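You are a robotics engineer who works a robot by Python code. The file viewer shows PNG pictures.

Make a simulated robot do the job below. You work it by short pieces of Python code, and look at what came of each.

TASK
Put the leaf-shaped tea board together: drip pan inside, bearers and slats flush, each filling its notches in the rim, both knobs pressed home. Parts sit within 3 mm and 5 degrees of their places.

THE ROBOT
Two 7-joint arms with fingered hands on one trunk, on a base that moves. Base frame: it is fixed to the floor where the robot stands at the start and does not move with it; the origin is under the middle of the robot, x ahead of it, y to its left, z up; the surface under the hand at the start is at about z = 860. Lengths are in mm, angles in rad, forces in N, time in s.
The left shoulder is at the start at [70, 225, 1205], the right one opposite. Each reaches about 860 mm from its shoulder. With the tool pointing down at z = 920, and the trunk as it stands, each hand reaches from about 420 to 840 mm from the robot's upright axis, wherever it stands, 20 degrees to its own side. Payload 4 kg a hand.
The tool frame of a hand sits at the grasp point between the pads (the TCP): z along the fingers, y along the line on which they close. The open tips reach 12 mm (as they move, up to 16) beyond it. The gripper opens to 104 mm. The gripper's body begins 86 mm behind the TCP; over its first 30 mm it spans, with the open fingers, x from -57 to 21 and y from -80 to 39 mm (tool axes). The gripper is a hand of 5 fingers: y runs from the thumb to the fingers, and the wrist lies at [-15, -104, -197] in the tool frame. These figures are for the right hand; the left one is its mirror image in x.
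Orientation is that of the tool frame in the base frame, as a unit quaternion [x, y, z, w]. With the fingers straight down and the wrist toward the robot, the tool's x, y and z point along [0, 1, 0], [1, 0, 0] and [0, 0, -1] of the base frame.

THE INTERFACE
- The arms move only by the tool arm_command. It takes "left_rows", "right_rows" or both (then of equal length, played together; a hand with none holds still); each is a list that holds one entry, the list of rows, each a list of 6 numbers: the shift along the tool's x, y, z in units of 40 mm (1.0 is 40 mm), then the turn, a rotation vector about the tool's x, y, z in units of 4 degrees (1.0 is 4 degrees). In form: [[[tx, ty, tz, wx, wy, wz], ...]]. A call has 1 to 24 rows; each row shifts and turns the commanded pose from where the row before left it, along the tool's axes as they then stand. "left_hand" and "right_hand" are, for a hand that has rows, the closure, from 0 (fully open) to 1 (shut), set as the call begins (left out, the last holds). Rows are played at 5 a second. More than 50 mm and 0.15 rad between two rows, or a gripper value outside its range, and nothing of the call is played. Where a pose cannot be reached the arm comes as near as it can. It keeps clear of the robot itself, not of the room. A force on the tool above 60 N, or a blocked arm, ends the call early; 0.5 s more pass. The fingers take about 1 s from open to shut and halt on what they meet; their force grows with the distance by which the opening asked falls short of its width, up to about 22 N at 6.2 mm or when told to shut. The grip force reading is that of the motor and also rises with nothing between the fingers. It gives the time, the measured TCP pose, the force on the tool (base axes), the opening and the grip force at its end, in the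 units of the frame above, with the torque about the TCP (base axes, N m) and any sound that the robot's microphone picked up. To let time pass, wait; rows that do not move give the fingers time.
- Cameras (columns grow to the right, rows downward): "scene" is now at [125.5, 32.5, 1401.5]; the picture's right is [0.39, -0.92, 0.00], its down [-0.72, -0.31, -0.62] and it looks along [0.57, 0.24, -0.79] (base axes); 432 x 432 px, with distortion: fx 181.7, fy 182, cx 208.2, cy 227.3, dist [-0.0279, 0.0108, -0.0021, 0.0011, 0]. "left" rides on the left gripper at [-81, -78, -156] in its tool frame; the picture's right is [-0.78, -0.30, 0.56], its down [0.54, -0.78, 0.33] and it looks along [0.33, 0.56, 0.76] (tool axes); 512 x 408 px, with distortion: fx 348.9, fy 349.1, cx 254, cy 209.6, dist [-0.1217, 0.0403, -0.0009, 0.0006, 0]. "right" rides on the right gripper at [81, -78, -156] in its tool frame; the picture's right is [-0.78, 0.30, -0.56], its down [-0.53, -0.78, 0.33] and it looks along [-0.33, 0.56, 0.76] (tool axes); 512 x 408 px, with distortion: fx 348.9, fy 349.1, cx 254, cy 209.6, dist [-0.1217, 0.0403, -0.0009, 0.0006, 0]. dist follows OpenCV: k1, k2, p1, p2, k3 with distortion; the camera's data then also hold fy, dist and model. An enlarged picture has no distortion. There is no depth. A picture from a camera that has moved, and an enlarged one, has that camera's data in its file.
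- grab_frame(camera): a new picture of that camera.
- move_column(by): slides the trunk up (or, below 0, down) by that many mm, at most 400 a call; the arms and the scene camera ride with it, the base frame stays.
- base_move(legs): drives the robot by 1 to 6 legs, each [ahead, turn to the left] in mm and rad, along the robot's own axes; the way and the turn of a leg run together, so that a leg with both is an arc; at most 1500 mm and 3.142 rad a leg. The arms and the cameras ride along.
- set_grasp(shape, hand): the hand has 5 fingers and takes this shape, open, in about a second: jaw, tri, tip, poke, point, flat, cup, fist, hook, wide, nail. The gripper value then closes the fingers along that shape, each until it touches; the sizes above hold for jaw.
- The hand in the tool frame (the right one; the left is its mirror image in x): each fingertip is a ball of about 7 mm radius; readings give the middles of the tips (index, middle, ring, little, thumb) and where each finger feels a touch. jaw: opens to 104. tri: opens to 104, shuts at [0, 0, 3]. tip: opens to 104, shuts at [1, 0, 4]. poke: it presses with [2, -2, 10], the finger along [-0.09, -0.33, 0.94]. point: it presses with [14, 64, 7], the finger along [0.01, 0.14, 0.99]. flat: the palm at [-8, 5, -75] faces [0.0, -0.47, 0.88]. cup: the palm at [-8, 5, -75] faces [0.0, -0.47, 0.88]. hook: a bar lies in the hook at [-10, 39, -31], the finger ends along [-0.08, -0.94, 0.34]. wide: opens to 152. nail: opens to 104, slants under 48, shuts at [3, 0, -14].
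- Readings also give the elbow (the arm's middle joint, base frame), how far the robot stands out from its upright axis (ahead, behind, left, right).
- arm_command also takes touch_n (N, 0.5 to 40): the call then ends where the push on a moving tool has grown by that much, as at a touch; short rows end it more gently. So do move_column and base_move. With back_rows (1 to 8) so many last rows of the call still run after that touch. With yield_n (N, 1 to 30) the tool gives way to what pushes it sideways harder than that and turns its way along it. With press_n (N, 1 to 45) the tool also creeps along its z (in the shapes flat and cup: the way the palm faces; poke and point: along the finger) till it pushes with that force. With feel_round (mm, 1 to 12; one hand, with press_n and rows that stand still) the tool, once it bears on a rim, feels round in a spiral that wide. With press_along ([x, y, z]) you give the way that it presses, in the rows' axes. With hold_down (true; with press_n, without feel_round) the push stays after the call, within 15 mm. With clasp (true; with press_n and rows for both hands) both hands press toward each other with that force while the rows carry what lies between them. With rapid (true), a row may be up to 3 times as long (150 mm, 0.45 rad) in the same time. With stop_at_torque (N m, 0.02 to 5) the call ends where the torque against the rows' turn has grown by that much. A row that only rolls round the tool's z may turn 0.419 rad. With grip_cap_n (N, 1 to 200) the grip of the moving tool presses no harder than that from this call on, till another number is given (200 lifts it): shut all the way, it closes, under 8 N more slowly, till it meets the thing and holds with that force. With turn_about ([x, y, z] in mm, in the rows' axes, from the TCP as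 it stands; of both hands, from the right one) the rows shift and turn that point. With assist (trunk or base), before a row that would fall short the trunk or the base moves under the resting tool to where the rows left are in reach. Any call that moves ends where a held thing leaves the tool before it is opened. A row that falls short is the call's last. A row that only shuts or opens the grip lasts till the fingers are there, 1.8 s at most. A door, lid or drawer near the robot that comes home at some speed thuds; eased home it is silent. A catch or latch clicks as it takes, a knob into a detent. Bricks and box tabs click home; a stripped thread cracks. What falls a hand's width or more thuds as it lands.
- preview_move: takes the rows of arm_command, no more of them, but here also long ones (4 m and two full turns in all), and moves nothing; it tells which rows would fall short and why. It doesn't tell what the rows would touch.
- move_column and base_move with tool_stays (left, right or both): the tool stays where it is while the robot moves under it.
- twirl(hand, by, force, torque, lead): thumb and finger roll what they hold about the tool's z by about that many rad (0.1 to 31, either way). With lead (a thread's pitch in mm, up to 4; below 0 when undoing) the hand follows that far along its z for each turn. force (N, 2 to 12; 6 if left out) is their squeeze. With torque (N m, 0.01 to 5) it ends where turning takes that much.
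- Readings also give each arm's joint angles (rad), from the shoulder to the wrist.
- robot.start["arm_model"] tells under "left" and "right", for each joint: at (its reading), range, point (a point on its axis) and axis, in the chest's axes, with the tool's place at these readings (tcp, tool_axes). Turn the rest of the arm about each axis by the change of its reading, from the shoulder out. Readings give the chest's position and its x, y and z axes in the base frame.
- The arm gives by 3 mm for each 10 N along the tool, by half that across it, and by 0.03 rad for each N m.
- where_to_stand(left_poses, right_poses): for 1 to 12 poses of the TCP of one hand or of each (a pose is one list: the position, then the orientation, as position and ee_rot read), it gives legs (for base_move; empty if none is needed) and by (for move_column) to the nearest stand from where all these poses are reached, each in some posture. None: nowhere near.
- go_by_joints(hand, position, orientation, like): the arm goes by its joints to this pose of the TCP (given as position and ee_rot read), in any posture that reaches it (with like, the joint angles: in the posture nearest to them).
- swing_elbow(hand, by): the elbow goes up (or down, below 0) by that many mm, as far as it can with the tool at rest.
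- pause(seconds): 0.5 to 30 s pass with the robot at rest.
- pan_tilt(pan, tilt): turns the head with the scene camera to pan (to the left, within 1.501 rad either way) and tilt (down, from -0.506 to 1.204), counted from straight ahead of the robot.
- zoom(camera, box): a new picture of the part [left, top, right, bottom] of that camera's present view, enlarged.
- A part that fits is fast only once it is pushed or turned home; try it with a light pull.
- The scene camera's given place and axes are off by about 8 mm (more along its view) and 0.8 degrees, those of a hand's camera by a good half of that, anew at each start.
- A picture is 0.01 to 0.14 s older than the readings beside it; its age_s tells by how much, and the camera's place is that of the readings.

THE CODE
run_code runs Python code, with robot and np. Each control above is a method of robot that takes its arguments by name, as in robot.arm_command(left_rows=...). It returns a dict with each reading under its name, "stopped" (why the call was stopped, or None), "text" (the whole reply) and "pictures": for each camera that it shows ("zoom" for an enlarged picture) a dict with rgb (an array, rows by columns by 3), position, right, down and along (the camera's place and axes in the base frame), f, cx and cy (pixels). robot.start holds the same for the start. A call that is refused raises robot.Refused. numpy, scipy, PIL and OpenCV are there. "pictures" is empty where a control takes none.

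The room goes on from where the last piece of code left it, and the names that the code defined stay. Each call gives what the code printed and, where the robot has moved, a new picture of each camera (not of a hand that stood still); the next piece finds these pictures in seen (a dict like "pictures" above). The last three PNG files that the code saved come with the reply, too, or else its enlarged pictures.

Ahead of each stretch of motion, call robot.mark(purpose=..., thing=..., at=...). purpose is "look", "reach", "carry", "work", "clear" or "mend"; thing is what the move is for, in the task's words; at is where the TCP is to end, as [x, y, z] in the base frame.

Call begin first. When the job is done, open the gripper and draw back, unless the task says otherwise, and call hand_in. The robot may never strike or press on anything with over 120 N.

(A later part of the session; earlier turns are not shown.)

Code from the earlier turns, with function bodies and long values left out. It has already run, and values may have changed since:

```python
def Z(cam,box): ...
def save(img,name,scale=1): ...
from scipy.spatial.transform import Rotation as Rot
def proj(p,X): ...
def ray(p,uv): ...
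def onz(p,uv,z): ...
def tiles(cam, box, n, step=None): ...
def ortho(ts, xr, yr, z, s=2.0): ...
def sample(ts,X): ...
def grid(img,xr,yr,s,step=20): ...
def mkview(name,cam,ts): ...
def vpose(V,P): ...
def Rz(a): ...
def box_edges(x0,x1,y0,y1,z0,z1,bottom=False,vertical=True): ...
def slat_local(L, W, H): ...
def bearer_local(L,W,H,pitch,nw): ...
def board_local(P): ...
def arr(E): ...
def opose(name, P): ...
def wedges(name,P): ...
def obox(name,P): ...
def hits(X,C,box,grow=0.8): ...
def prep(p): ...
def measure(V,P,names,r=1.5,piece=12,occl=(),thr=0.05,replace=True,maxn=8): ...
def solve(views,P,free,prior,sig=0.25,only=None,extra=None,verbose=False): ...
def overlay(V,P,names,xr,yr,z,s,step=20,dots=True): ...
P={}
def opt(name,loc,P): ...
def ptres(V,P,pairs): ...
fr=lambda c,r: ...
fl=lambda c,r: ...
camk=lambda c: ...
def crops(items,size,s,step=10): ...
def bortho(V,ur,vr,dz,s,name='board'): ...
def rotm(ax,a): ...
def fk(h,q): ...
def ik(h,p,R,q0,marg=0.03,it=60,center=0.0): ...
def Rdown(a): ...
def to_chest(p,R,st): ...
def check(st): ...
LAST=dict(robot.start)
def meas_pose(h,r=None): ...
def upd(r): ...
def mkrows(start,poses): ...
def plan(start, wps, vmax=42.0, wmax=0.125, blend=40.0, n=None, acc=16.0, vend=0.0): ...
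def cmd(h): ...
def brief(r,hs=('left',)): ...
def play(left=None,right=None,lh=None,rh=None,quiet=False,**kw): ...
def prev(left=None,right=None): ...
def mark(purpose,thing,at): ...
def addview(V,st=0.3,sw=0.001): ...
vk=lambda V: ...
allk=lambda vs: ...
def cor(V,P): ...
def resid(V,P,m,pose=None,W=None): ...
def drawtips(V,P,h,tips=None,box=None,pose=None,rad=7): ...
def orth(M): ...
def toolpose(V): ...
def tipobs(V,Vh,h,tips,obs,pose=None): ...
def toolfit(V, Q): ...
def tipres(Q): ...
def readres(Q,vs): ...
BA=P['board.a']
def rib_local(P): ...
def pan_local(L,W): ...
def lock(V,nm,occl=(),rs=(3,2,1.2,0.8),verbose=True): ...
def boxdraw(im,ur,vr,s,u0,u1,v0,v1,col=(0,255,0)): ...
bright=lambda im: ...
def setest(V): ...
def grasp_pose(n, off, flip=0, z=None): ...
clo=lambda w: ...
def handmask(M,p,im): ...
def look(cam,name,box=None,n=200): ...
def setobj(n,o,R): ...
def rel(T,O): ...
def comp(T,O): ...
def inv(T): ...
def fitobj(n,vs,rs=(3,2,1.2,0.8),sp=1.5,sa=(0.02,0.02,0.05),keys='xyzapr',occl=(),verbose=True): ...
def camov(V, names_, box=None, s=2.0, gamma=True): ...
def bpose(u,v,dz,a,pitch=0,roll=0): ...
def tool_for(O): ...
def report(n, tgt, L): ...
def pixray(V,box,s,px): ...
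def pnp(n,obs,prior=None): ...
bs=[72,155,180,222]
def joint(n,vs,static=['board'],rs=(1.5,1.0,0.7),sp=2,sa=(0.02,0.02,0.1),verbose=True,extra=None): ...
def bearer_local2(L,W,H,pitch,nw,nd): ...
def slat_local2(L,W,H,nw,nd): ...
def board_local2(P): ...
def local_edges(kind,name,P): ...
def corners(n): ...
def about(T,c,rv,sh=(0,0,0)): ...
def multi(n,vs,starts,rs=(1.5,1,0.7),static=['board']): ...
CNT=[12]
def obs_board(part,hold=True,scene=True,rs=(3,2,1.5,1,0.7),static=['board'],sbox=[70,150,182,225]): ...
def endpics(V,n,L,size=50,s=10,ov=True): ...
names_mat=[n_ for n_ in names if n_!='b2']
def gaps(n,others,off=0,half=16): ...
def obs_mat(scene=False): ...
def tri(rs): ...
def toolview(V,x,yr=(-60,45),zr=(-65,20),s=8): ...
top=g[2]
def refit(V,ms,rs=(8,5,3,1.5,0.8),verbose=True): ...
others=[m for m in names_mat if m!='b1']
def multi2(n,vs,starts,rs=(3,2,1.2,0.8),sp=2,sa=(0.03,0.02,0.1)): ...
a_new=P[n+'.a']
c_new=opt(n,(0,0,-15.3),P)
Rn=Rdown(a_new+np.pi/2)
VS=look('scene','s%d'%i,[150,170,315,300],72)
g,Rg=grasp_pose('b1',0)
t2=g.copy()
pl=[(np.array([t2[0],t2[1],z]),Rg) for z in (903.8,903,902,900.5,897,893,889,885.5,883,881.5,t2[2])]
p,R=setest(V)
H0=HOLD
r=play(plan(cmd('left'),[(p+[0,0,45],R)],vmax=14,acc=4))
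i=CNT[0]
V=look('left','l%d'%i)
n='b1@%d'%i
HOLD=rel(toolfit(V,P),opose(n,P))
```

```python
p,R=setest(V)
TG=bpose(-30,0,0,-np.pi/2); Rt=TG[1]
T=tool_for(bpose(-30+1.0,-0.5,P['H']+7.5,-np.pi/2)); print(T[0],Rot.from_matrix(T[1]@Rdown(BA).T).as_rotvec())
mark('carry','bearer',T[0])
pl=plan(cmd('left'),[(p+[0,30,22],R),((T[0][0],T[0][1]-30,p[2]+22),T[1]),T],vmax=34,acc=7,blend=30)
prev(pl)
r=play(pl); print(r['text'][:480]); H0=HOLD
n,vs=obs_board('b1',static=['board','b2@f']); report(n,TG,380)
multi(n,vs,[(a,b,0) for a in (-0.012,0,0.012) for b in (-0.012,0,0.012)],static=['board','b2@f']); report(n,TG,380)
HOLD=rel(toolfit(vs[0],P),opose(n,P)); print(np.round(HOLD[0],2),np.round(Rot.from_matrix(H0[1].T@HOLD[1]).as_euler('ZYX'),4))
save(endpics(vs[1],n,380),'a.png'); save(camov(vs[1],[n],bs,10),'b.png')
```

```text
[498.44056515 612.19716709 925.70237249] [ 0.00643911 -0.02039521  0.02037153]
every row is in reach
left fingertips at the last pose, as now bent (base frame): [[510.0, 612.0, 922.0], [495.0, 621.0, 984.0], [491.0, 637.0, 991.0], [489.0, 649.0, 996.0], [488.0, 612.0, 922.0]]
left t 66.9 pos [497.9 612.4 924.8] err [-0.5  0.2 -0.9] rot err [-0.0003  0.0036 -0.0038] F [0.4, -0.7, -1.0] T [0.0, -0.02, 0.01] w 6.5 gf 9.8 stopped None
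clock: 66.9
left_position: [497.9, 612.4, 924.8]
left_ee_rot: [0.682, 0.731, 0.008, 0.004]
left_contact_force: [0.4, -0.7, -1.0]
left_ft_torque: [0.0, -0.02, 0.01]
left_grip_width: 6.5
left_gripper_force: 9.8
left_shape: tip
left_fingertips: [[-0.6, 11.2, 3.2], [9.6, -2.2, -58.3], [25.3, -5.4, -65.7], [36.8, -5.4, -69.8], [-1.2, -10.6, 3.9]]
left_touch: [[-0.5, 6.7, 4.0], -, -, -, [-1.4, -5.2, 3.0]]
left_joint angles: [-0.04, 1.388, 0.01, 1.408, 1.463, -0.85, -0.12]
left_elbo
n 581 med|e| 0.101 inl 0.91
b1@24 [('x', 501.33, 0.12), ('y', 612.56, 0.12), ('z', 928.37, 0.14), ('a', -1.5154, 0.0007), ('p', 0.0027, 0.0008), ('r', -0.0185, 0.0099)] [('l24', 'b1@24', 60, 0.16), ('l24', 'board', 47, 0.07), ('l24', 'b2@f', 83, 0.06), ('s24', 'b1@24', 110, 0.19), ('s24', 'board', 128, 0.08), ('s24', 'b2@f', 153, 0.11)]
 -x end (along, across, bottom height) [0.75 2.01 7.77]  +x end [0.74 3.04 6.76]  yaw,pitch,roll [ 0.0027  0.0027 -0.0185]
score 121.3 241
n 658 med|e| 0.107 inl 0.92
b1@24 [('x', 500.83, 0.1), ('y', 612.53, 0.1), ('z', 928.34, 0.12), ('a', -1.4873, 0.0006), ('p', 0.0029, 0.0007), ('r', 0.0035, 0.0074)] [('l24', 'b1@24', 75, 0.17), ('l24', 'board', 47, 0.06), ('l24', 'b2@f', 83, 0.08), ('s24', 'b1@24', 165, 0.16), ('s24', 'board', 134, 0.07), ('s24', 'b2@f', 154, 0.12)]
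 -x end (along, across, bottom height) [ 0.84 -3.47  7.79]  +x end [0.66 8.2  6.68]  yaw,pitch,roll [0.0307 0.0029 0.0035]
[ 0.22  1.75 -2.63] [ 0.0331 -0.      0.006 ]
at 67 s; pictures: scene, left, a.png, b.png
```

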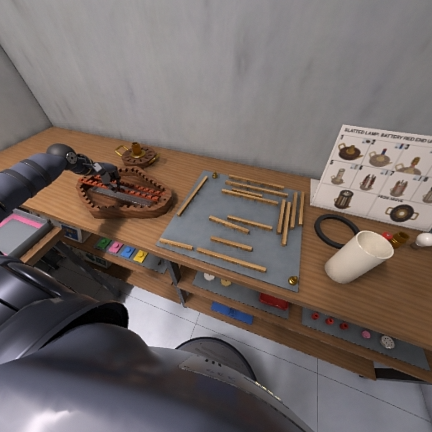

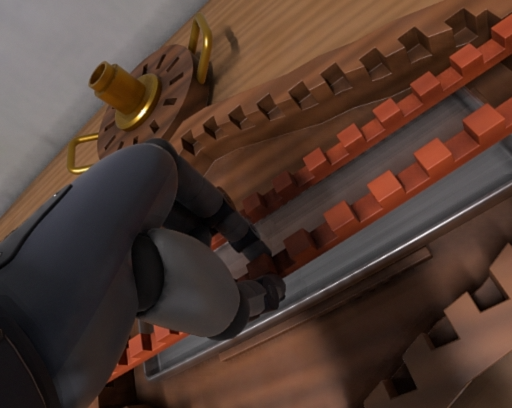

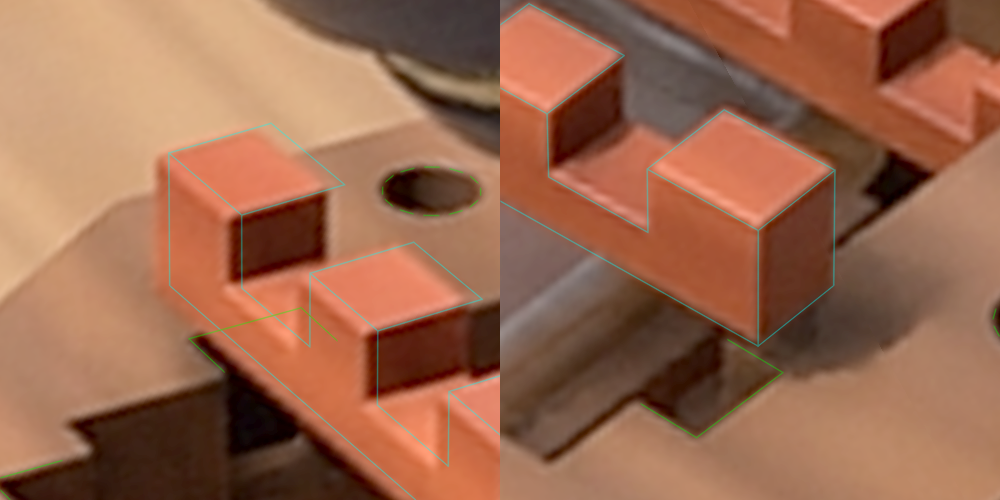

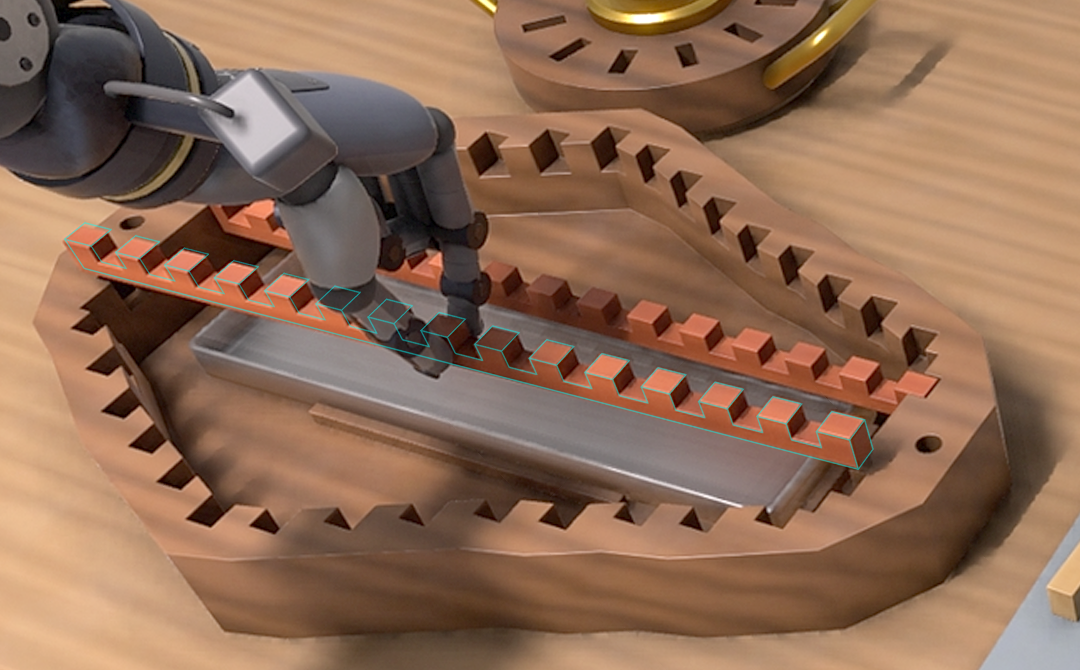

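```python
r=upd(robot.pause(seconds=1.0)); print(r['text'][:500])
ST=['board','b2@f']
def measure_held(part,L,TG,static,wide=0.012,scene=True,pics=True):
    global HOLD
    H0=HOLD
    n,vs=obs_board(part,static=static,scene=scene,rs=(3,2))
    setobj(n,*comp(toolfit(vs[0],P),HOLD))
    multi2(n,vs[:1],[(a,b,0,0) for a in np.array([-3,-1.5,0,1.5,3])*wide for b in (-wide,wide)]); print('hand camera only:'); report(n,TG,L)
    if scene: multi(n,vs,[(a,0,0) for a in (-0.004,0,0.004)],static=static); print('both:'); e=report(n,TG,L)
    HOLD=rel(toolfit(vs[0],P),opose(n,P)); print('hold',np.round(HOLD[0],2),'change',np.round(Rot.from_matrix(H0[1].T@HOLD[1]).as_euler('ZYX'),4))
    if pics and scene: save(endpics(vs[1],n,L),'a.png')
    return n,vs
n,vs=measure_held('b1',380,TG,ST)
```

```text
clock: 67.9
left_position: [498.1, 612.5, 925.0]
left_ee_rot: [0.682, 0.731, 0.009, 0.003]
left_contact_force: [-1.3, 0.5, -0.7]
left_mean force: [0.05, -0.21, -0.38]
left_ft_torque: [-0.01, 0.01, 0.0]
left_grip_width: 6.5
left_gripper_force: 10.3
left_shape: tip
left_fingertips: [[-0.6, 11.2, 3.2], [9.6, -2.2, -58.3], [25.3, -5.4, -65.7], [36.8, -5.4, -69.8], [-1.2, -10.6, 3.9]]
left_touch: [[-0.6, 6.4, 3.8], -, -, -, [-1.0, -4.8, 3.7]]
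left_joint angles: [-0.042, 1.389, 0.01, 1.41, 1.461, -0.8
n 681 med|e| 0.100 inl 0.93
b1@25 [('x', 500.36, 0.16), ('y', 612.55, 0.18), ('z', 928.45, 0.2), ('a', -1.4807, 0.0009), ('p', 0.0011, 0.0011), ('r', 0.0012, 0.0107)] [('l25', 'b1@25', 78, 0.07), ('l25', 'board', 47, 0.07), ('l25', 'b2@f', 83, 0.07), ('s25', 'b1@25', 178, 0.12), ('s25', 'board', 137, 0.09), ('s25', 'b2@f', 158, 0.13)]
score 60.2 76
n 76 med|e| 0.040 inl 0.99
b1@25 [('x', 500.44, 0.13), ('y', 612.59, 0.09), ('z', 928.36, 0.24), ('a', -1.4807, 0.0014), ('p', 0.001, 0.0027), ('r', -0.0066, 0.0089)]
hand camera only:
 -x end (along, across, bottom height) [ 0.83 -5.27  7.44]  +x end [0.57 8.92 7.06]  yaw,pitch,roll [ 0.0374  0.001  -0.0066]
score 171.2 251
n 670 med|e| 0.091 inl 0.96
b1@25 [('x', 500.37, 0.09), ('y', 612.55, 0.1), ('z', 928.41, 0.11), ('a', -1.4806, 0.0005), ('p', 0.0009, 0.0007), ('r', 0.0024, 0.0059)] [('l25', 'b1@25', 78, 0.06), ('l25', 'board', 47, 0.05), ('l25', 'b2@f', 83, 0.08), ('s25', 'b1@25', 173, 0.11), ('s25', 'board', 135, 0.07), ('s25', 'b2@f', 154, 0.12)]
both:
 -x end (along, across, bottom height) [ 0.86 -5.22  7.48]  +x end [0.59 9.   7.13]  yaw,pitch,roll [0.0374 0.0009 0.0024]
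hold [ 0.25  1.2  -2.61] change [ 0.0058 -0.003  -0.0018]
at 68 s; pictures: scene, a.png
```

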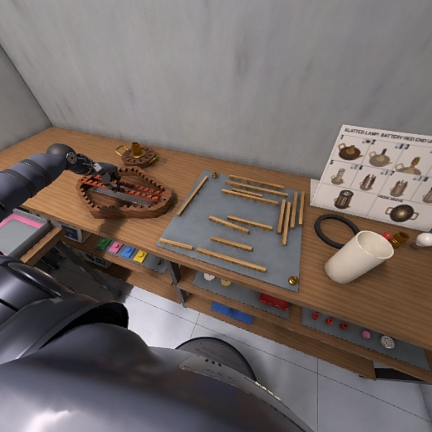

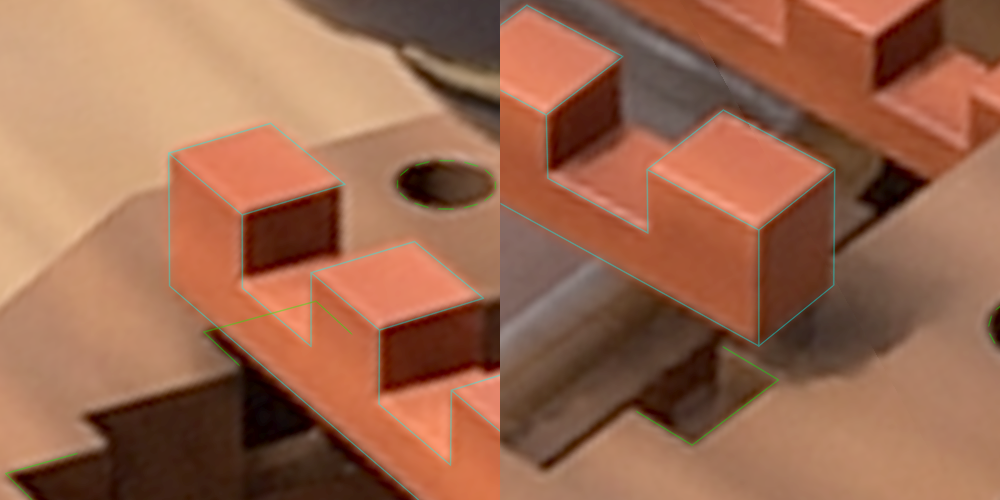

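```python
def ease(T0,T1,n):
    rv=Rot.from_matrix(T0[1].T@T1[1]).as_rotvec(); out=[]
    for k in range(1,n+1):
        u=0.5-0.5*np.cos(np.pi*k/n); out.append((T0[0]+u*(T1[0]-T0[0]),T0[1]@Rot.from_rotvec(rv*u).as_matrix()))
    return out
p,R=setest(vs[0])
T=tool_for(bpose(-30,0,P['H']+2.3,-np.pi/2,0.004,0))
mark('carry','bearer',T[0])
r=play(ease((p,R),T,6)); print(r['text'][:200])
n,vs=measure_held('b1',380,TG,ST,wide=0.007)
print('tool moved',Rt.T@(toolfit(vs[0],P)[0]-p),Rot.from_matrix(toolfit(vs[0],P)[1]@R.T).as_rotvec(),'asked',Rt.T@(T[0]-p),Rot.from_matrix(T[1]@R.T).as_rotvec())
```

```text
left t 69.2 pos [496.6 613.8 920.5] err [-0.7  0.9 -0.3] rot err [-0.0025 -0.0022  0.0054] F [0.4, -0.2, -0.6] T [-0.02, 0.01, 0.0] w 6.5 gf 10.3 stopped None
clock: 69.2
left_position: [496.6, 613.8, 920.5]
left_ee_rot: [0.693, 0.721, 0.01, 0.003]
left_contact_force: [0.4, -0.2, -0.6]
left_ft_torque: [-0.02, 0.01, 0.0]
left_grip_width: 6.5
left_gripper_for
n 681 med|e| 0.103 inl 0.91
b1@26 [('x', 499.05, 0.16), ('y', 613.92, 0.18), ('z', 923.48, 0.2), ('a', -1.5103, 0.0009), ('p', -0.0004, 0.0011), ('r', 0.0008, 0.0108)] [('l26', 'b1@26', 79, 0.08), ('l26', 'board', 47, 0.05), ('l26', 'b2@f', 84, 0.08), ('s26', 'b1@26', 180, 0.12), ('s26', 'board', 136, 0.1), ('s26', 'b2@f', 155, 0.14)]
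score 61.3 76
n 77 med|e| 0.043 inl 0.96
b1@26 [('x', 499.1, 0.13), ('y', 613.94, 0.09), ('z', 923.49, 0.23), ('a', -1.5104, 0.0013), ('p', -0.0005, 0.0026), ('r', -0.0061, 0.0088)]
hand camera only:
 -x end (along, across, bottom height) [-0.69 -0.89  2.29]  +x end [-0.7   2.02  2.47]  yaw,pitch,roll [ 0.0077 -0.0005 -0.0061]
score 173.0 252
n 664 med|e| 0.094 inl 0.95
b1@26 [('x', 499.06, 0.09), ('y', 613.93, 0.1), ('z', 923.44, 0.12), ('a', -1.5102, 0.0005), ('p', -0.0006, 0.0007), ('r', 0.002, 0.0059)] [('l26', 'b1@26', 80, 0.07), ('l26', 'board', 47, 0.04), ('l26', 'b2@f', 84, 0.07), ('s26', 'b1@26', 172, 0.11), ('s26', 'board', 134, 0.08), ('s26', 'b2@f', 147, 0.12)]
both:
 -x end (along, across, bottom height) [-0.68 -0.84  2.21]  +x end [-0.7   2.14  2.45]  yaw,pitch,roll [ 0.0079 -0.0006  0.002 ]
hold [ 0.25  1.24 -2.53] change [ 0.0003 -0.0023 -0.0001]
tool moved [-1.47615753 -1.27378245 -4.89703726] [ 0.00072297  0.00030839 -0.02987509] asked [-0.79246015 -1.86488097 -5.00538958] [ 0.00289882  0.00262907 -0.03741579]
at 69 s; pictures: scene, left, a.png
```

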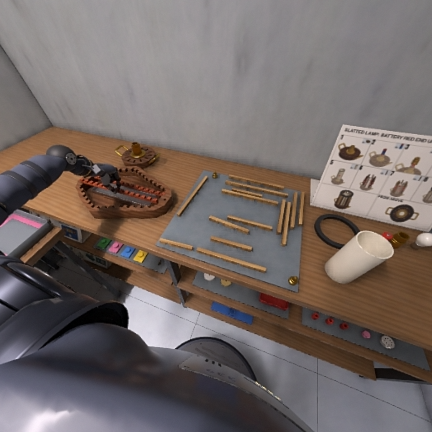

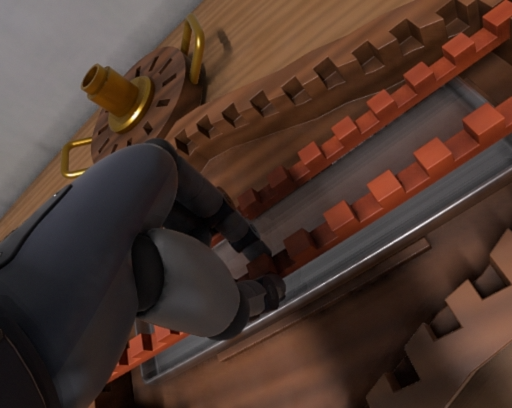

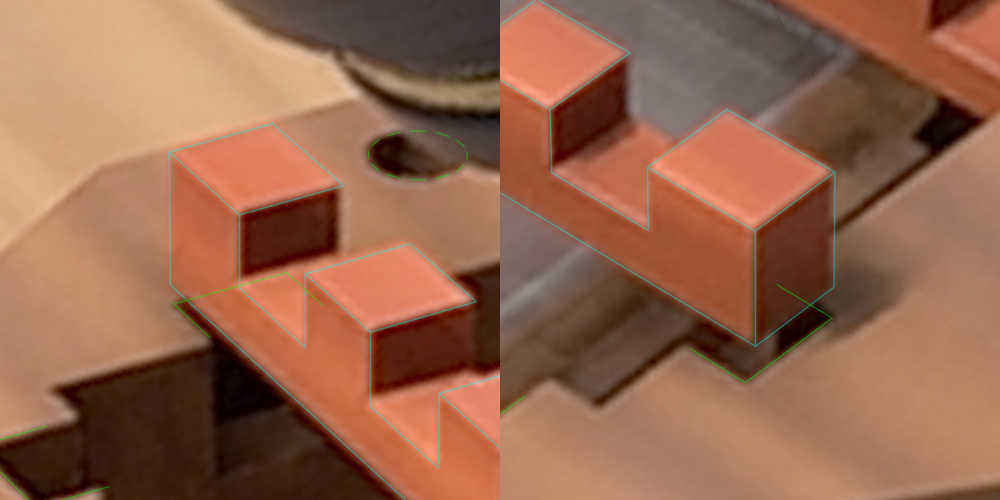

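```python
LOG=[]
TRUE={'left':None}
_play0=play
def play(left=None,right=None,**kw):
    c0=cmd('left'); q0=LAST['left_joint angles']; ch0=(LAST['chest position'],LAST['chest axes'])
    r=_play0(left,right,**kw)
    if left is not None: LOG.append(dict(c0=c0,poses=list(left),q0=q0,q1=LAST['left_joint angles'],stopped=r['stopped'],m1=meas_pose('left'),cnt=CNT[0],chest=ch0,kw=kw))
    return r
_look1=look
VIEWLOG={}
def look(cam,name,box=None,n=200):
    V=_look1(cam,name,box,n)
    if cam=='left': VIEWLOG[len(LOG)]=V; V['q']=LAST['left_joint angles']
    return V
VIEWLOG[0]=vs[0]; vs[0]['q']=LAST['left_joint angles']
def nudge(T,nrows=4,**kw):
    global p,R
    p,R=cmd('left'); r=play(ease((p,R),T,nrows),**kw); return r
def moved(V,T):
    Tn=toolfit(V,P); print('moved',np.round(Rt.T@(Tn[0]-p),2),np.round(Rot.from_matrix(Rt.T@Tn[1]@R.T@Rt).as_rotvec(),4),'asked',np.round(Rt.T@(T[0]-p),2),np.round(Rot.from_matrix(Rt.T@T[1]@R.T@Rt).as_rotvec(),4))
setest(vs[0])
T=tool_for(bpose(-30,0,P['H']+0.9,-np.pi/2,0.004,0))
r=nudge(T)
n,vs=measure_held('b1',380,TG,ST,wide=0.005); moved(vs[0],T); print(np.array(LOG[-1]['q1'])-LOG[-1]['q0'])
```

```text
left t 70.2 pos [496.4 612.9 919.7] err [-0.9 -0.   0.2] rot err [-0.0062 -0.0008  0.0001] F [0.2, 0.2, 0.0] T [0.0, 0.0, 0.02] w 6.4 gf 9.5 stopped None
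n 673 med|e| 0.098 inl 0.91
b1@27 [('x', 498.77, 0.17), ('y', 612.91, 0.18), ('z', 922.59, 0.21), ('a', -1.5461, 0.0009), ('p', 0.0016, 0.0012), ('r', -0.0035, 0.0107)] [('l27', 'b1@27', 76, 0.07), ('l27', 'board', 47, 0.07), ('l27', 'b2@f', 85, 0.07), ('s27', 'b1@27', 179, 0.12), ('s27', 'board', 130, 0.09), ('s27', 'b2@f', 156, 0.14)]
score 58.7 73
n 73 med|e| 0.042 inl 0.99
b1@27 [('x', 498.77, 0.13), ('y', 612.93, 0.09), ('z', 922.61, 0.24), ('a', -1.5463, 0.0014), ('p', 0.0007, 0.0027), ('r', -0.0106, 0.0092)]
hand camera only:
 -x end (along, across, bottom height) [0.34 5.48 1.64]  +x end [ 0.19 -5.25  1.38]  yaw,pitch,roll [-0.0282  0.0007 -0.0106]
score 171.2 248
n 657 med|e| 0.091 inl 0.95
b1@27 [('x', 498.81, 0.09), ('y', 612.9, 0.1), ('z', 922.54, 0.12), ('a', -1.5464, 0.0005), ('p', 0.0013, 0.0007), ('r', -0.0034, 0.0058)] [('l27', 'b1@27', 76, 0.07), ('l27', 'board', 47, 0.05), ('l27', 'b2@f', 85, 0.07), ('s27', 'b1@27', 173, 0.11), ('s27', 'board', 126, 0.08), ('s27', 'b2@f', 150, 0.13)]
both:
 -x end (along, across, bottom height) [0.37 5.64 1.67]  +x end [ 0.22 -5.12  1.2 ]  yaw,pitch,roll [-0.0283  0.0013 -0.0034]
hold [ 0.54  1.41 -2.51] change [-0.0272  0.0023 -0.0048]
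moved [ 1.29 -0.49 -0.88] [-0.0006 -0.0004 -0.0089] asked [ 0.68 -0.63 -1.43] [-0.0021  0.0046 -0.0079]
[-0.003 -0.002  0.002  0.     0.006 -0.002 -0.012]
at 70 s; pictures: scene, a.png
```

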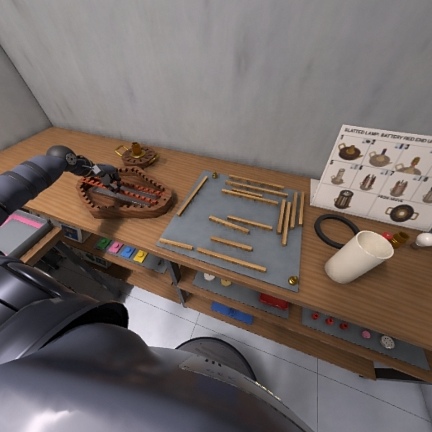

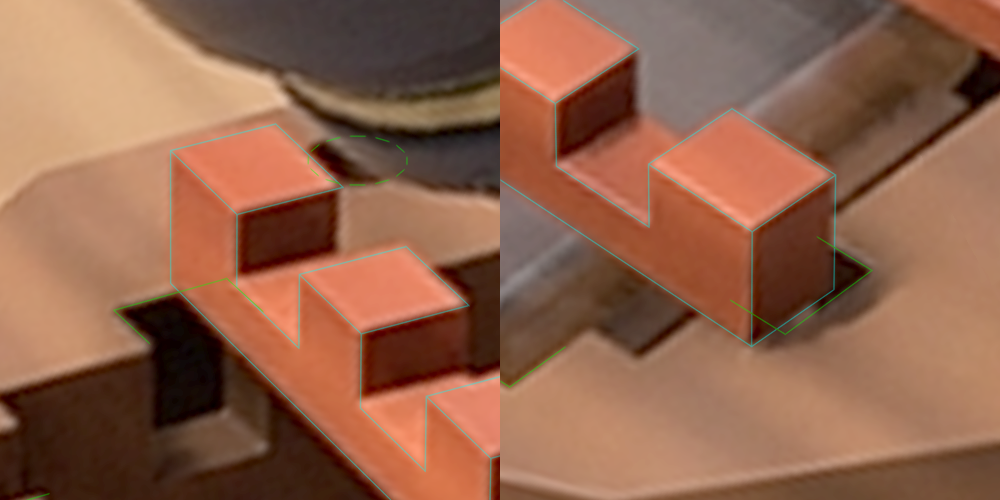

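```python
setest(vs[0])
yaw=Rot.from_matrix(Rt.T@opose(n,P)[1]).as_euler('ZYX')[0]
def end_target(TG,L,sg,along,across,h,yaw,pitch,roll=0):
    # part pose whose underside at end sg stands at (along, across, h) off its place
    Rr=Rot.from_euler('ZYX',[yaw,pitch,roll]).as_matrix()
    d=np.array([sg*L/2+along,across,h])-Rr@np.array([sg*L/2,0,-P['H']])
    return comp(TG,(d,Rr))
T=tool_for(end_target(TG,380,1,-0.15,0,0.9,yaw,0.018))
r=nudge(T,7)
n,vs=measure_held('b1',380,TG,ST,wide=0.012); moved(vs[0],T); print(np.array(LOG[-1]['q1'])-LOG[-1]['q0'])
```

```text
left t 71.7 pos [501.6 612.7 921.9] err [-0.9 -0.  -1. ] rot err [ 0.0033  0.0057 -0.007 ] F [-0.4, 0.3, -1.4] T [-0.01, -0.01, 0.02] w 6.4 gf 10.1 stopped None
n 675 med|e| 0.103 inl 0.89
b1@28 [('x', 502.71, 0.17), ('y', 613.29, 0.18), ('z', 924.63, 0.21), ('a', -1.554, 0.0009), ('p', 0.0154, 0.0012), ('r', -0.0021, 0.0109)] [('l28', 'b1@28', 76, 0.08), ('l28', 'board', 46, 0.05), ('l28', 'b2@f', 83, 0.08), ('s28', 'b1@28', 180, 0.13), ('s28', 'board', 128, 0.1), ('s28', 'b2@f', 162, 0.13)]
score 57.6 73
n 73 med|e| 0.042 inl 0.97
b1@28 [('x', 502.73, 0.13), ('y', 613.26, 0.09), ('z', 924.72, 0.24), ('a', -1.5533, 0.0014), ('p', 0.0158, 0.0027), ('r', -0.011, 0.0093)]
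hand camera only:
 -x end (along, across, bottom height) [ 0.05 10.78  6.62]  +x end [-0.24 -2.61  0.62]  yaw,pitch,roll [-0.0352  0.0158 -0.011 ]
score 166.0 247
n 654 med|e| 0.092 inl 0.94
b1@28 [('x', 502.67, 0.1), ('y', 613.28, 0.1), ('z', 924.62, 0.12), ('a', -1.554, 0.0005), ('p', 0.0151, 0.0007), ('r', 0.0006, 0.006)] [('l28', 'b1@28', 76, 0.08), ('l28', 'board', 46, 0.05), ('l28', 'b2@f', 83, 0.08), ('s28', 'b1@28', 171, 0.12), ('s28', 'board', 127, 0.08), ('s28', 'b2@f', 151, 0.12)]
both:
 -x end (along, across, bottom height) [ 0.05 11.03  6.38]  +x end [-0.24 -2.62  0.64]  yaw,pitch,roll [-0.0359  0.0151  0.0006]
hold [ 0.62  1.38 -2.48] change [ 0.0001 -0.0064  0.0036]
moved [-0.17  3.91  2.1 ] [ 0.001   0.0203 -0.0078] asked [-0.12  5.07  2.87] [ 0.0038  0.0166 -0.    ]
[ 0.047 -0.005 -0.035  0.    -0.027 -0.007  0.   ]
at 72 s; pictures: scene, left, a.png
```

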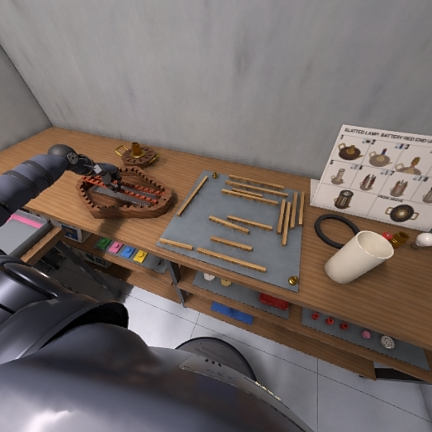

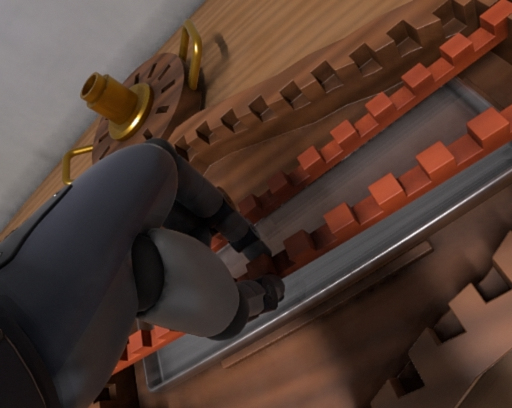

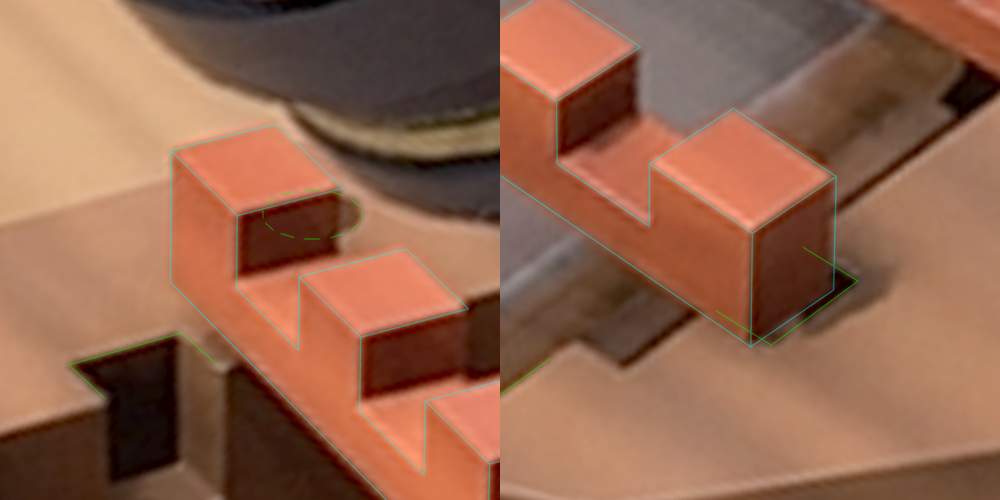

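```python
p,R=setest(vs[0]); c=opt(n,(0,0,-8),P)
mark('work','bearer',p+[2,0,-3])
pl=[about((p,R),c,[0,0,0.012*u],Rt@np.array([0.1,2.0*u,-z])) for u,z in ((0.1,1.0),(0.3,1.5),(0.55,1.7),(0.8,1.9),(1,2.3),(1,3.0))]
T=pl[-1]; r=play(pl)
n,vs=measure_held('b1',380,TG,ST,wide=0.012); moved(vs[0],T); print(np.array(LOG[-1]['q1'])-LOG[-1]['q0'])
```

```text
left t 73.1 pos [504.  613.4 918.9] err [ 0.6  0.7 -0.2] rot err [-0.0017  0.0009  0.0043] F [-0.2, 0.1, -1.2] T [0.0, 0.01, 0.0] w 6.4 gf 9.8 stopped None
n 667 med|e| 0.104 inl 0.91
b1@29 [('x', 505.29, 0.17), ('y', 613.97, 0.18), ('z', 922.38, 0.21), ('a', -1.5517, 0.0009), ('p', 0.0177, 0.0012), ('r', -0.002, 0.0109)] [('l29', 'b1@29', 74, 0.08), ('l29', 'board', 44, 0.08), ('l29', 'b2@f', 82, 0.07), ('s29', 'b1@29', 178, 0.14), ('s29', 'board', 128, 0.08), ('s29', 'b2@f', 161, 0.13)]
score 57.4 72
n 72 med|e| 0.039 inl 0.96
b1@29 [('x', 505.38, 0.13), ('y', 613.95, 0.09), ('z', 922.34, 0.24), ('a', -1.552, 0.0013), ('p', 0.0168, 0.0027), ('r', -0.0119, 0.0092)]
hand camera only:
 -x end (along, across, bottom height) [-0.52 13.19  4.43]  +x end [-0.79  0.31 -1.95]  yaw,pitch,roll [-0.0339  0.0168 -0.0119]
score 160.0 244
n 654 med|e| 0.097 inl 0.94
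b1@29 [('x', 505.26, 0.09), ('y', 613.93, 0.1), ('z', 922.38, 0.12), ('a', -1.5518, 0.0005), ('p', 0.0173, 0.0007), ('r', -0.0014, 0.0061)] [('l29', 'b1@29', 75, 0.08), ('l29', 'board', 44, 0.06), ('l29', 'b2@f', 83, 0.07), ('s29', 'b1@29', 169, 0.13), ('s29', 'board', 128, 0.07), ('s29', 'b2@f', 155, 0.13)]
both:
 -x end (along, across, bottom height) [-0.5  13.19  4.57]  +x end [-0.78  0.4  -2.02]  yaw,pitch,roll [-0.0337  0.0173 -0.0014]
hold [ 0.66  1.38 -2.54] change [-0.0147  0.0037 -0.0025]
moved [-0.44  2.62 -2.31] [ 0.0007 -0.0015  0.0169] asked [ 0.12  2.01 -3.  ] [-0.    -0.     0.012]
[ 0.035 -0.013 -0.026 -0.005 -0.028 -0.004  0.025]
at 73 s; pictures: scene, a.png
```

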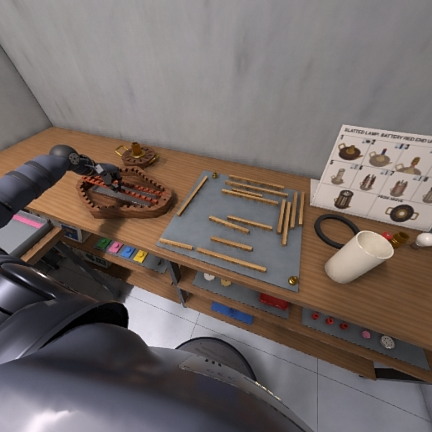

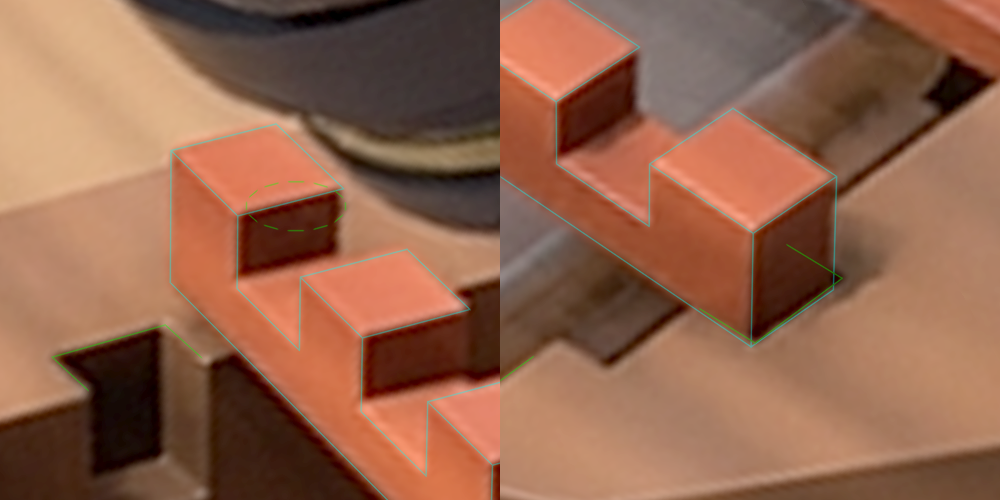

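```python
p,R=setest(vs[0]); c=opt(n,(0,0,-8),P)
T=about((p,R),c,[0,0,0.024],Rt@np.array([0.55,-7.0,-3.5]))
mark('carry','bearer',T[0])
r=nudge(T,7)
n,vs=measure_held('b1',380,TG,ST,wide=0.008); moved(vs[0],T); print(np.array(LOG[-1]['q1'])-LOG[-1]['q0'])
```

```text
left t 74.7 pos [496.8 613.4 915.2] err [-0.2  1.1 -1.1] rot err [-0.0005  0.0015 -0.0105] F [0.9, 0.3, 0.3] T [0.04, 0.01, -0.01] w 6.4 gf 10.2 stopped None
n 671 med|e| 0.104 inl 0.89
b1@30 [('x', 499.34, 0.17), ('y', 612.56, 0.18), ('z', 918.54, 0.21), ('a', -1.5228, 0.0009), ('p', 0.021, 0.0012), ('r', -0.0024, 0.0109)] [('l30', 'b1@30', 76, 0.08), ('l30', 'board', 45, 0.05), ('l30', 'b2@f', 82, 0.08), ('s30', 'b1@30', 178, 0.13), ('s30', 'board', 130, 0.09), ('s30', 'b2@f', 160, 0.14)]
score 58.4 73
n 73 med|e| 0.046 inl 0.99
b1@30 [('x', 499.43, 0.13), ('y', 612.53, 0.09), ('z', 918.51, 0.24), ('a', -1.5231, 0.0014), ('p', 0.0206, 0.0028), ('r', -0.012, 0.0091)]
hand camera only:
 -x end (along, across, bottom height) [0.44 1.68 1.33]  +x end [ 0.35 -0.23 -6.52]  yaw,pitch,roll [-0.005   0.0206 -0.012 ]
score 165.9 244
n 644 med|e| 0.093 inl 0.93
b1@30 [('x', 499.33, 0.09), ('y', 612.51, 0.1), ('z', 918.53, 0.12), ('a', -1.5228, 0.0005), ('p', 0.0207, 0.0007), ('r', -0.0023, 0.006)] [('l30', 'b1@30', 76, 0.06), ('l30', 'board', 45, 0.03), ('l30', 'b2@f', 82, 0.07), ('s30', 'b1@30', 168, 0.11), ('s30', 'board', 126, 0.07), ('s30', 'b2@f', 147, 0.13)]
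both:
 -x end (along, across, bottom height) [0.46 1.67 1.37]  +x end [ 0.37 -0.11 -6.51]  yaw,pitch,roll [-0.0047  0.0207 -0.0023]
hold [ 0.65  1.41 -2.5 ] change [ 0.0115  0.0038 -0.0006]
moved [ 1.12 -6.02 -3.8 ] [-0.0004 -0.0004  0.0175] asked [ 0.58 -6.98 -3.5 ] [-0.     0.     0.024]
[-0.1    0.027  0.052  0.029  0.006  0.039  0.045]
at 75 s; pictures: scene, left, a.png
```

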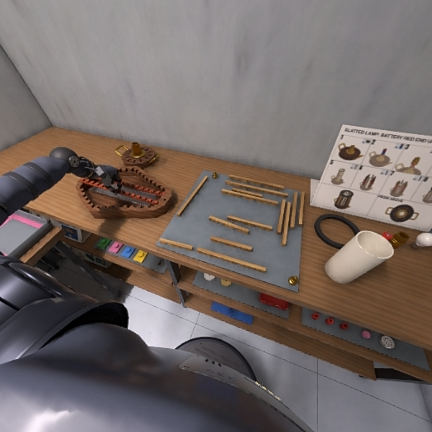

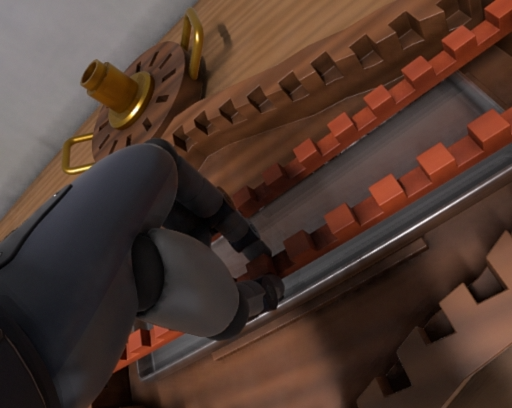

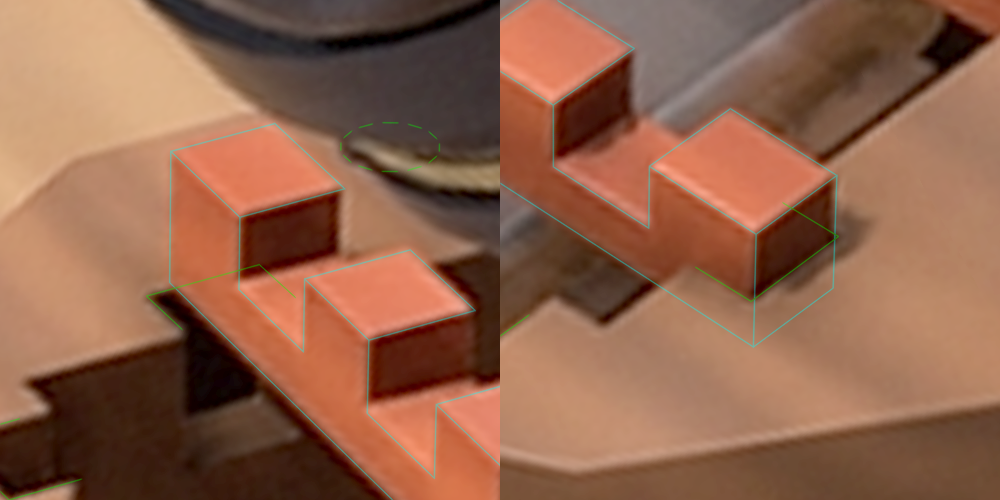

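```python
p,R=setest(vs[0]); c=opt(n,(0,0,-8),P)
pl=[about((p,R),c,Rt@np.array([0,-0.010*u,0.002]),Rt@np.array([-0.15,y,-z])) for u,y,z in ((0,-0.3,1.1),(0,-0.65,1.7),(0.1,-1.0,2.0),(0.3,-1.3,2.3),(0.7,-1.2,2.9),(1,-1.0,3.6))]
T=pl[-1]; mark('carry','bearer',T[0]); r=play(pl)
n,vs=measure_held('b1',380,TG,ST,wide=0.005); moved(vs[0],T); print(np.array(LOG[-1]['q1'])-LOG[-1]['q0'])
```

```text
left t 76.0 pos [495.6 611.8 911.5] err [-1.4 -0.2 -0.9] rot err [ 0.     -0.0031  0.008 ] F [0.6, -0.3, -1.3] T [0.0, -0.01, 0.03] w 5.9 gf 10.3 stopped None
n 663 med|e| 0.099 inl 0.90
b1@31 [('x', 498.37, 0.17), ('y', 612.58, 0.18), ('z', 914.53, 0.21), ('a', -1.518, 0.0009), ('p', 0.0007, 0.0012), ('r', -0.001, 0.0109)] [('l31', 'b1@31', 75, 0.07), ('l31', 'board', 45, 0.08), ('l31', 'b2@f', 81, 0.07), ('s31', 'b1@31', 178, 0.12), ('s31', 'board', 130, 0.09), ('s31', 'b2@f', 154, 0.14)]
score 59.0 72
n 72 med|e| 0.040 inl 0.99
b1@31 [('x', 498.41, 0.14), ('y', 612.61, 0.09), ('z', 914.52, 0.25), ('a', -1.5181, 0.0014), ('p', -0.0005, 0.0028), ('r', -0.0106, 0.0091)]
hand camera only:
 -x end (along, across, bottom height) [ 0.59 -0.25 -6.67]  +x end [ 0.59 -0.27 -6.5 ]  yaw,pitch,roll [-0.0001 -0.0005 -0.0106]
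score 173.0 248
n 649 med|e| 0.087 inl 0.93
b1@31 [('x', 498.42, 0.1), ('y', 612.59, 0.1), ('z', 914.46, 0.12), ('a', -1.5182, 0.0005), ('p', 0.0004, 0.0007), ('r', -0.0009, 0.0059)] [('l31', 'b1@31', 75, 0.06), ('l31', 'board', 45, 0.06), ('l31', 'b2@f', 81, 0.06), ('s31', 'b1@31', 173, 0.11), ('s31', 'board', 127, 0.08), ('s31', 'b2@f', 148, 0.14)]
both:
 -x end (along, across, bottom height) [ 0.6  -0.09 -6.56]  +x end [ 0.6  -0.12 -6.73]  yaw,pitch,roll [-0.0001  0.0004 -0.0009]
hold [ 0.86  1.83 -2.47] change [-0.005  -0.0113 -0.0023]
moved [ 0.13 -1.3  -4.06] [ 0.0038 -0.009   0.0096] asked [-0.2  -1.   -3.59] [-0.    -0.01   0.002]
[-0.024 -0.004  0.014  0.002  0.001  0.014  0.007]
at 76 s; pictures: scene, left, a.png
```

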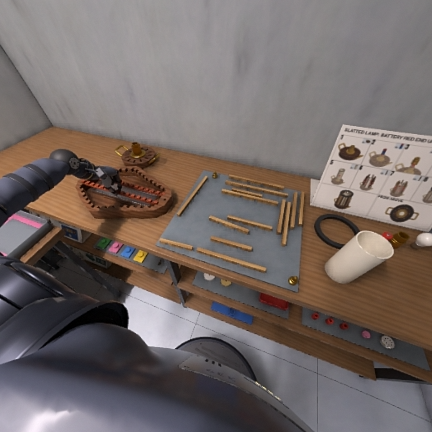

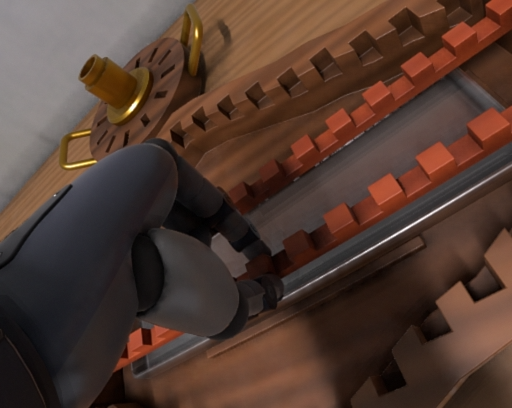

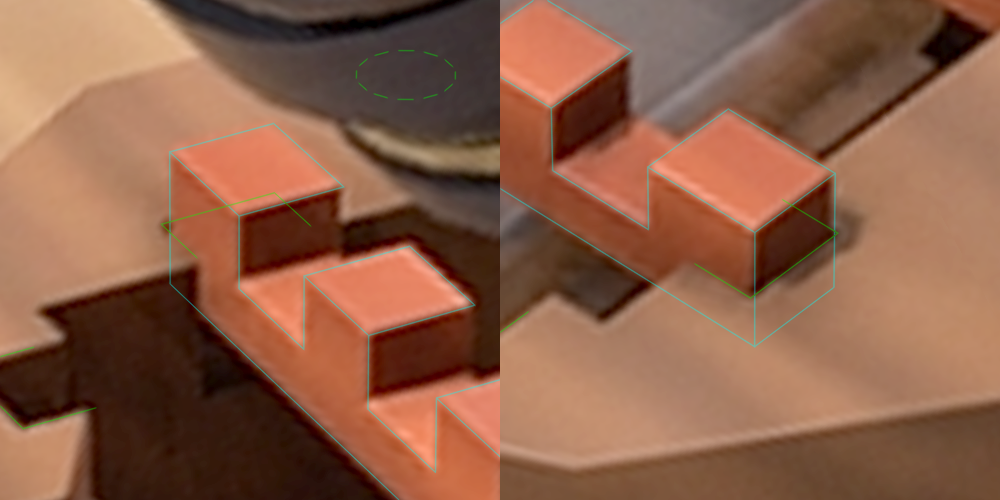

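```python
p,R=setest(vs[0])
pl=[(p+Rt@np.array([-0.75*min(1,z/4),0.35*min(1,z/4),-z]),R) for z in (1.5,3.5,5.5,7.2,8.3,9.0,9.5)]
T=pl[-1]; mark('carry','bearer',T[0]); r=play(pl,touch_n=3)
n,vs=measure_held('b1',380,TG,ST,wide=0.002); moved(vs[0],T)
```

```text
left t 77.9 pos [496.4 613.6 903.9] err [-0.6  1.2  1.5] rot err [-0.0012  0.0006  0.0004] F [-0.5, -0.5, -0.2] T [0.01, 0.04, -0.02] w 5.9 gf 10.3 stopped None
n 661 med|e| 0.096 inl 0.89
b1@32 [('x', 498.49, 0.18), ('y', 613.4, 0.19), ('z', 905.74, 0.22), ('a', -1.5185, 0.001), ('p', -0.0005, 0.0012), ('r', -0.0077, 0.0111)] [('l32', 'b1@32', 74, 0.06), ('l32', 'board', 44, 0.05), ('l32', 'b2@f', 78, 0.07), ('s32', 'b1@32', 174, 0.12), ('s32', 'board', 133, 0.09), ('s32', 'b2@f', 158, 0.15)]
score 59.8 72
n 72 med|e| 0.039 inl 1.00
b1@32 [('x', 498.5, 0.14), ('y', 613.41, 0.09), ('z', 905.73, 0.25), ('a', -1.5186, 0.0014), ('p', -0.0013, 0.0028), ('r', -0.0124, 0.0091)]
hand camera only:
 -x end (along, across, bottom height) [ -0.19  -0.07 -15.63]  +x end [ -0.19  -0.25 -15.12]  yaw,pitch,roll [-0.0005 -0.0013 -0.0124]
score 169.1 241
n 648 med|e| 0.085 inl 0.93
b1@32 [('x', 498.55, 0.1), ('y', 613.38, 0.1), ('z', 905.65, 0.12), ('a', -1.5183, 0.0006), ('p', -0.0006, 0.0007), ('r', -0.0072, 0.006)] [('l32', 'b1@32', 75, 0.05), ('l32', 'board', 44, 0.04), ('l32', 'b2@f', 78, 0.06), ('s32', 'b1@32', 166, 0.1), ('s32', 'board', 133, 0.08), ('s32', 'b2@f', 152, 0.14)]
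both:
 -x end (along, across, bottom height) [ -0.18   0.02 -15.58]  +x end [ -0.18  -0.08 -15.34]  yaw,pitch,roll [-0.0003 -0.0006 -0.0072]
hold [ 0.77  1.76 -2.54] change [ 0.0001 -0.0015 -0.0085]
moved [-0.89  0.25 -8.88] [ 0.0022  0.0004 -0.0003] asked [-0.75  0.35 -9.5 ] [-0. -0. -0.]
at 78 s; pictures: scene, left, a.png
```

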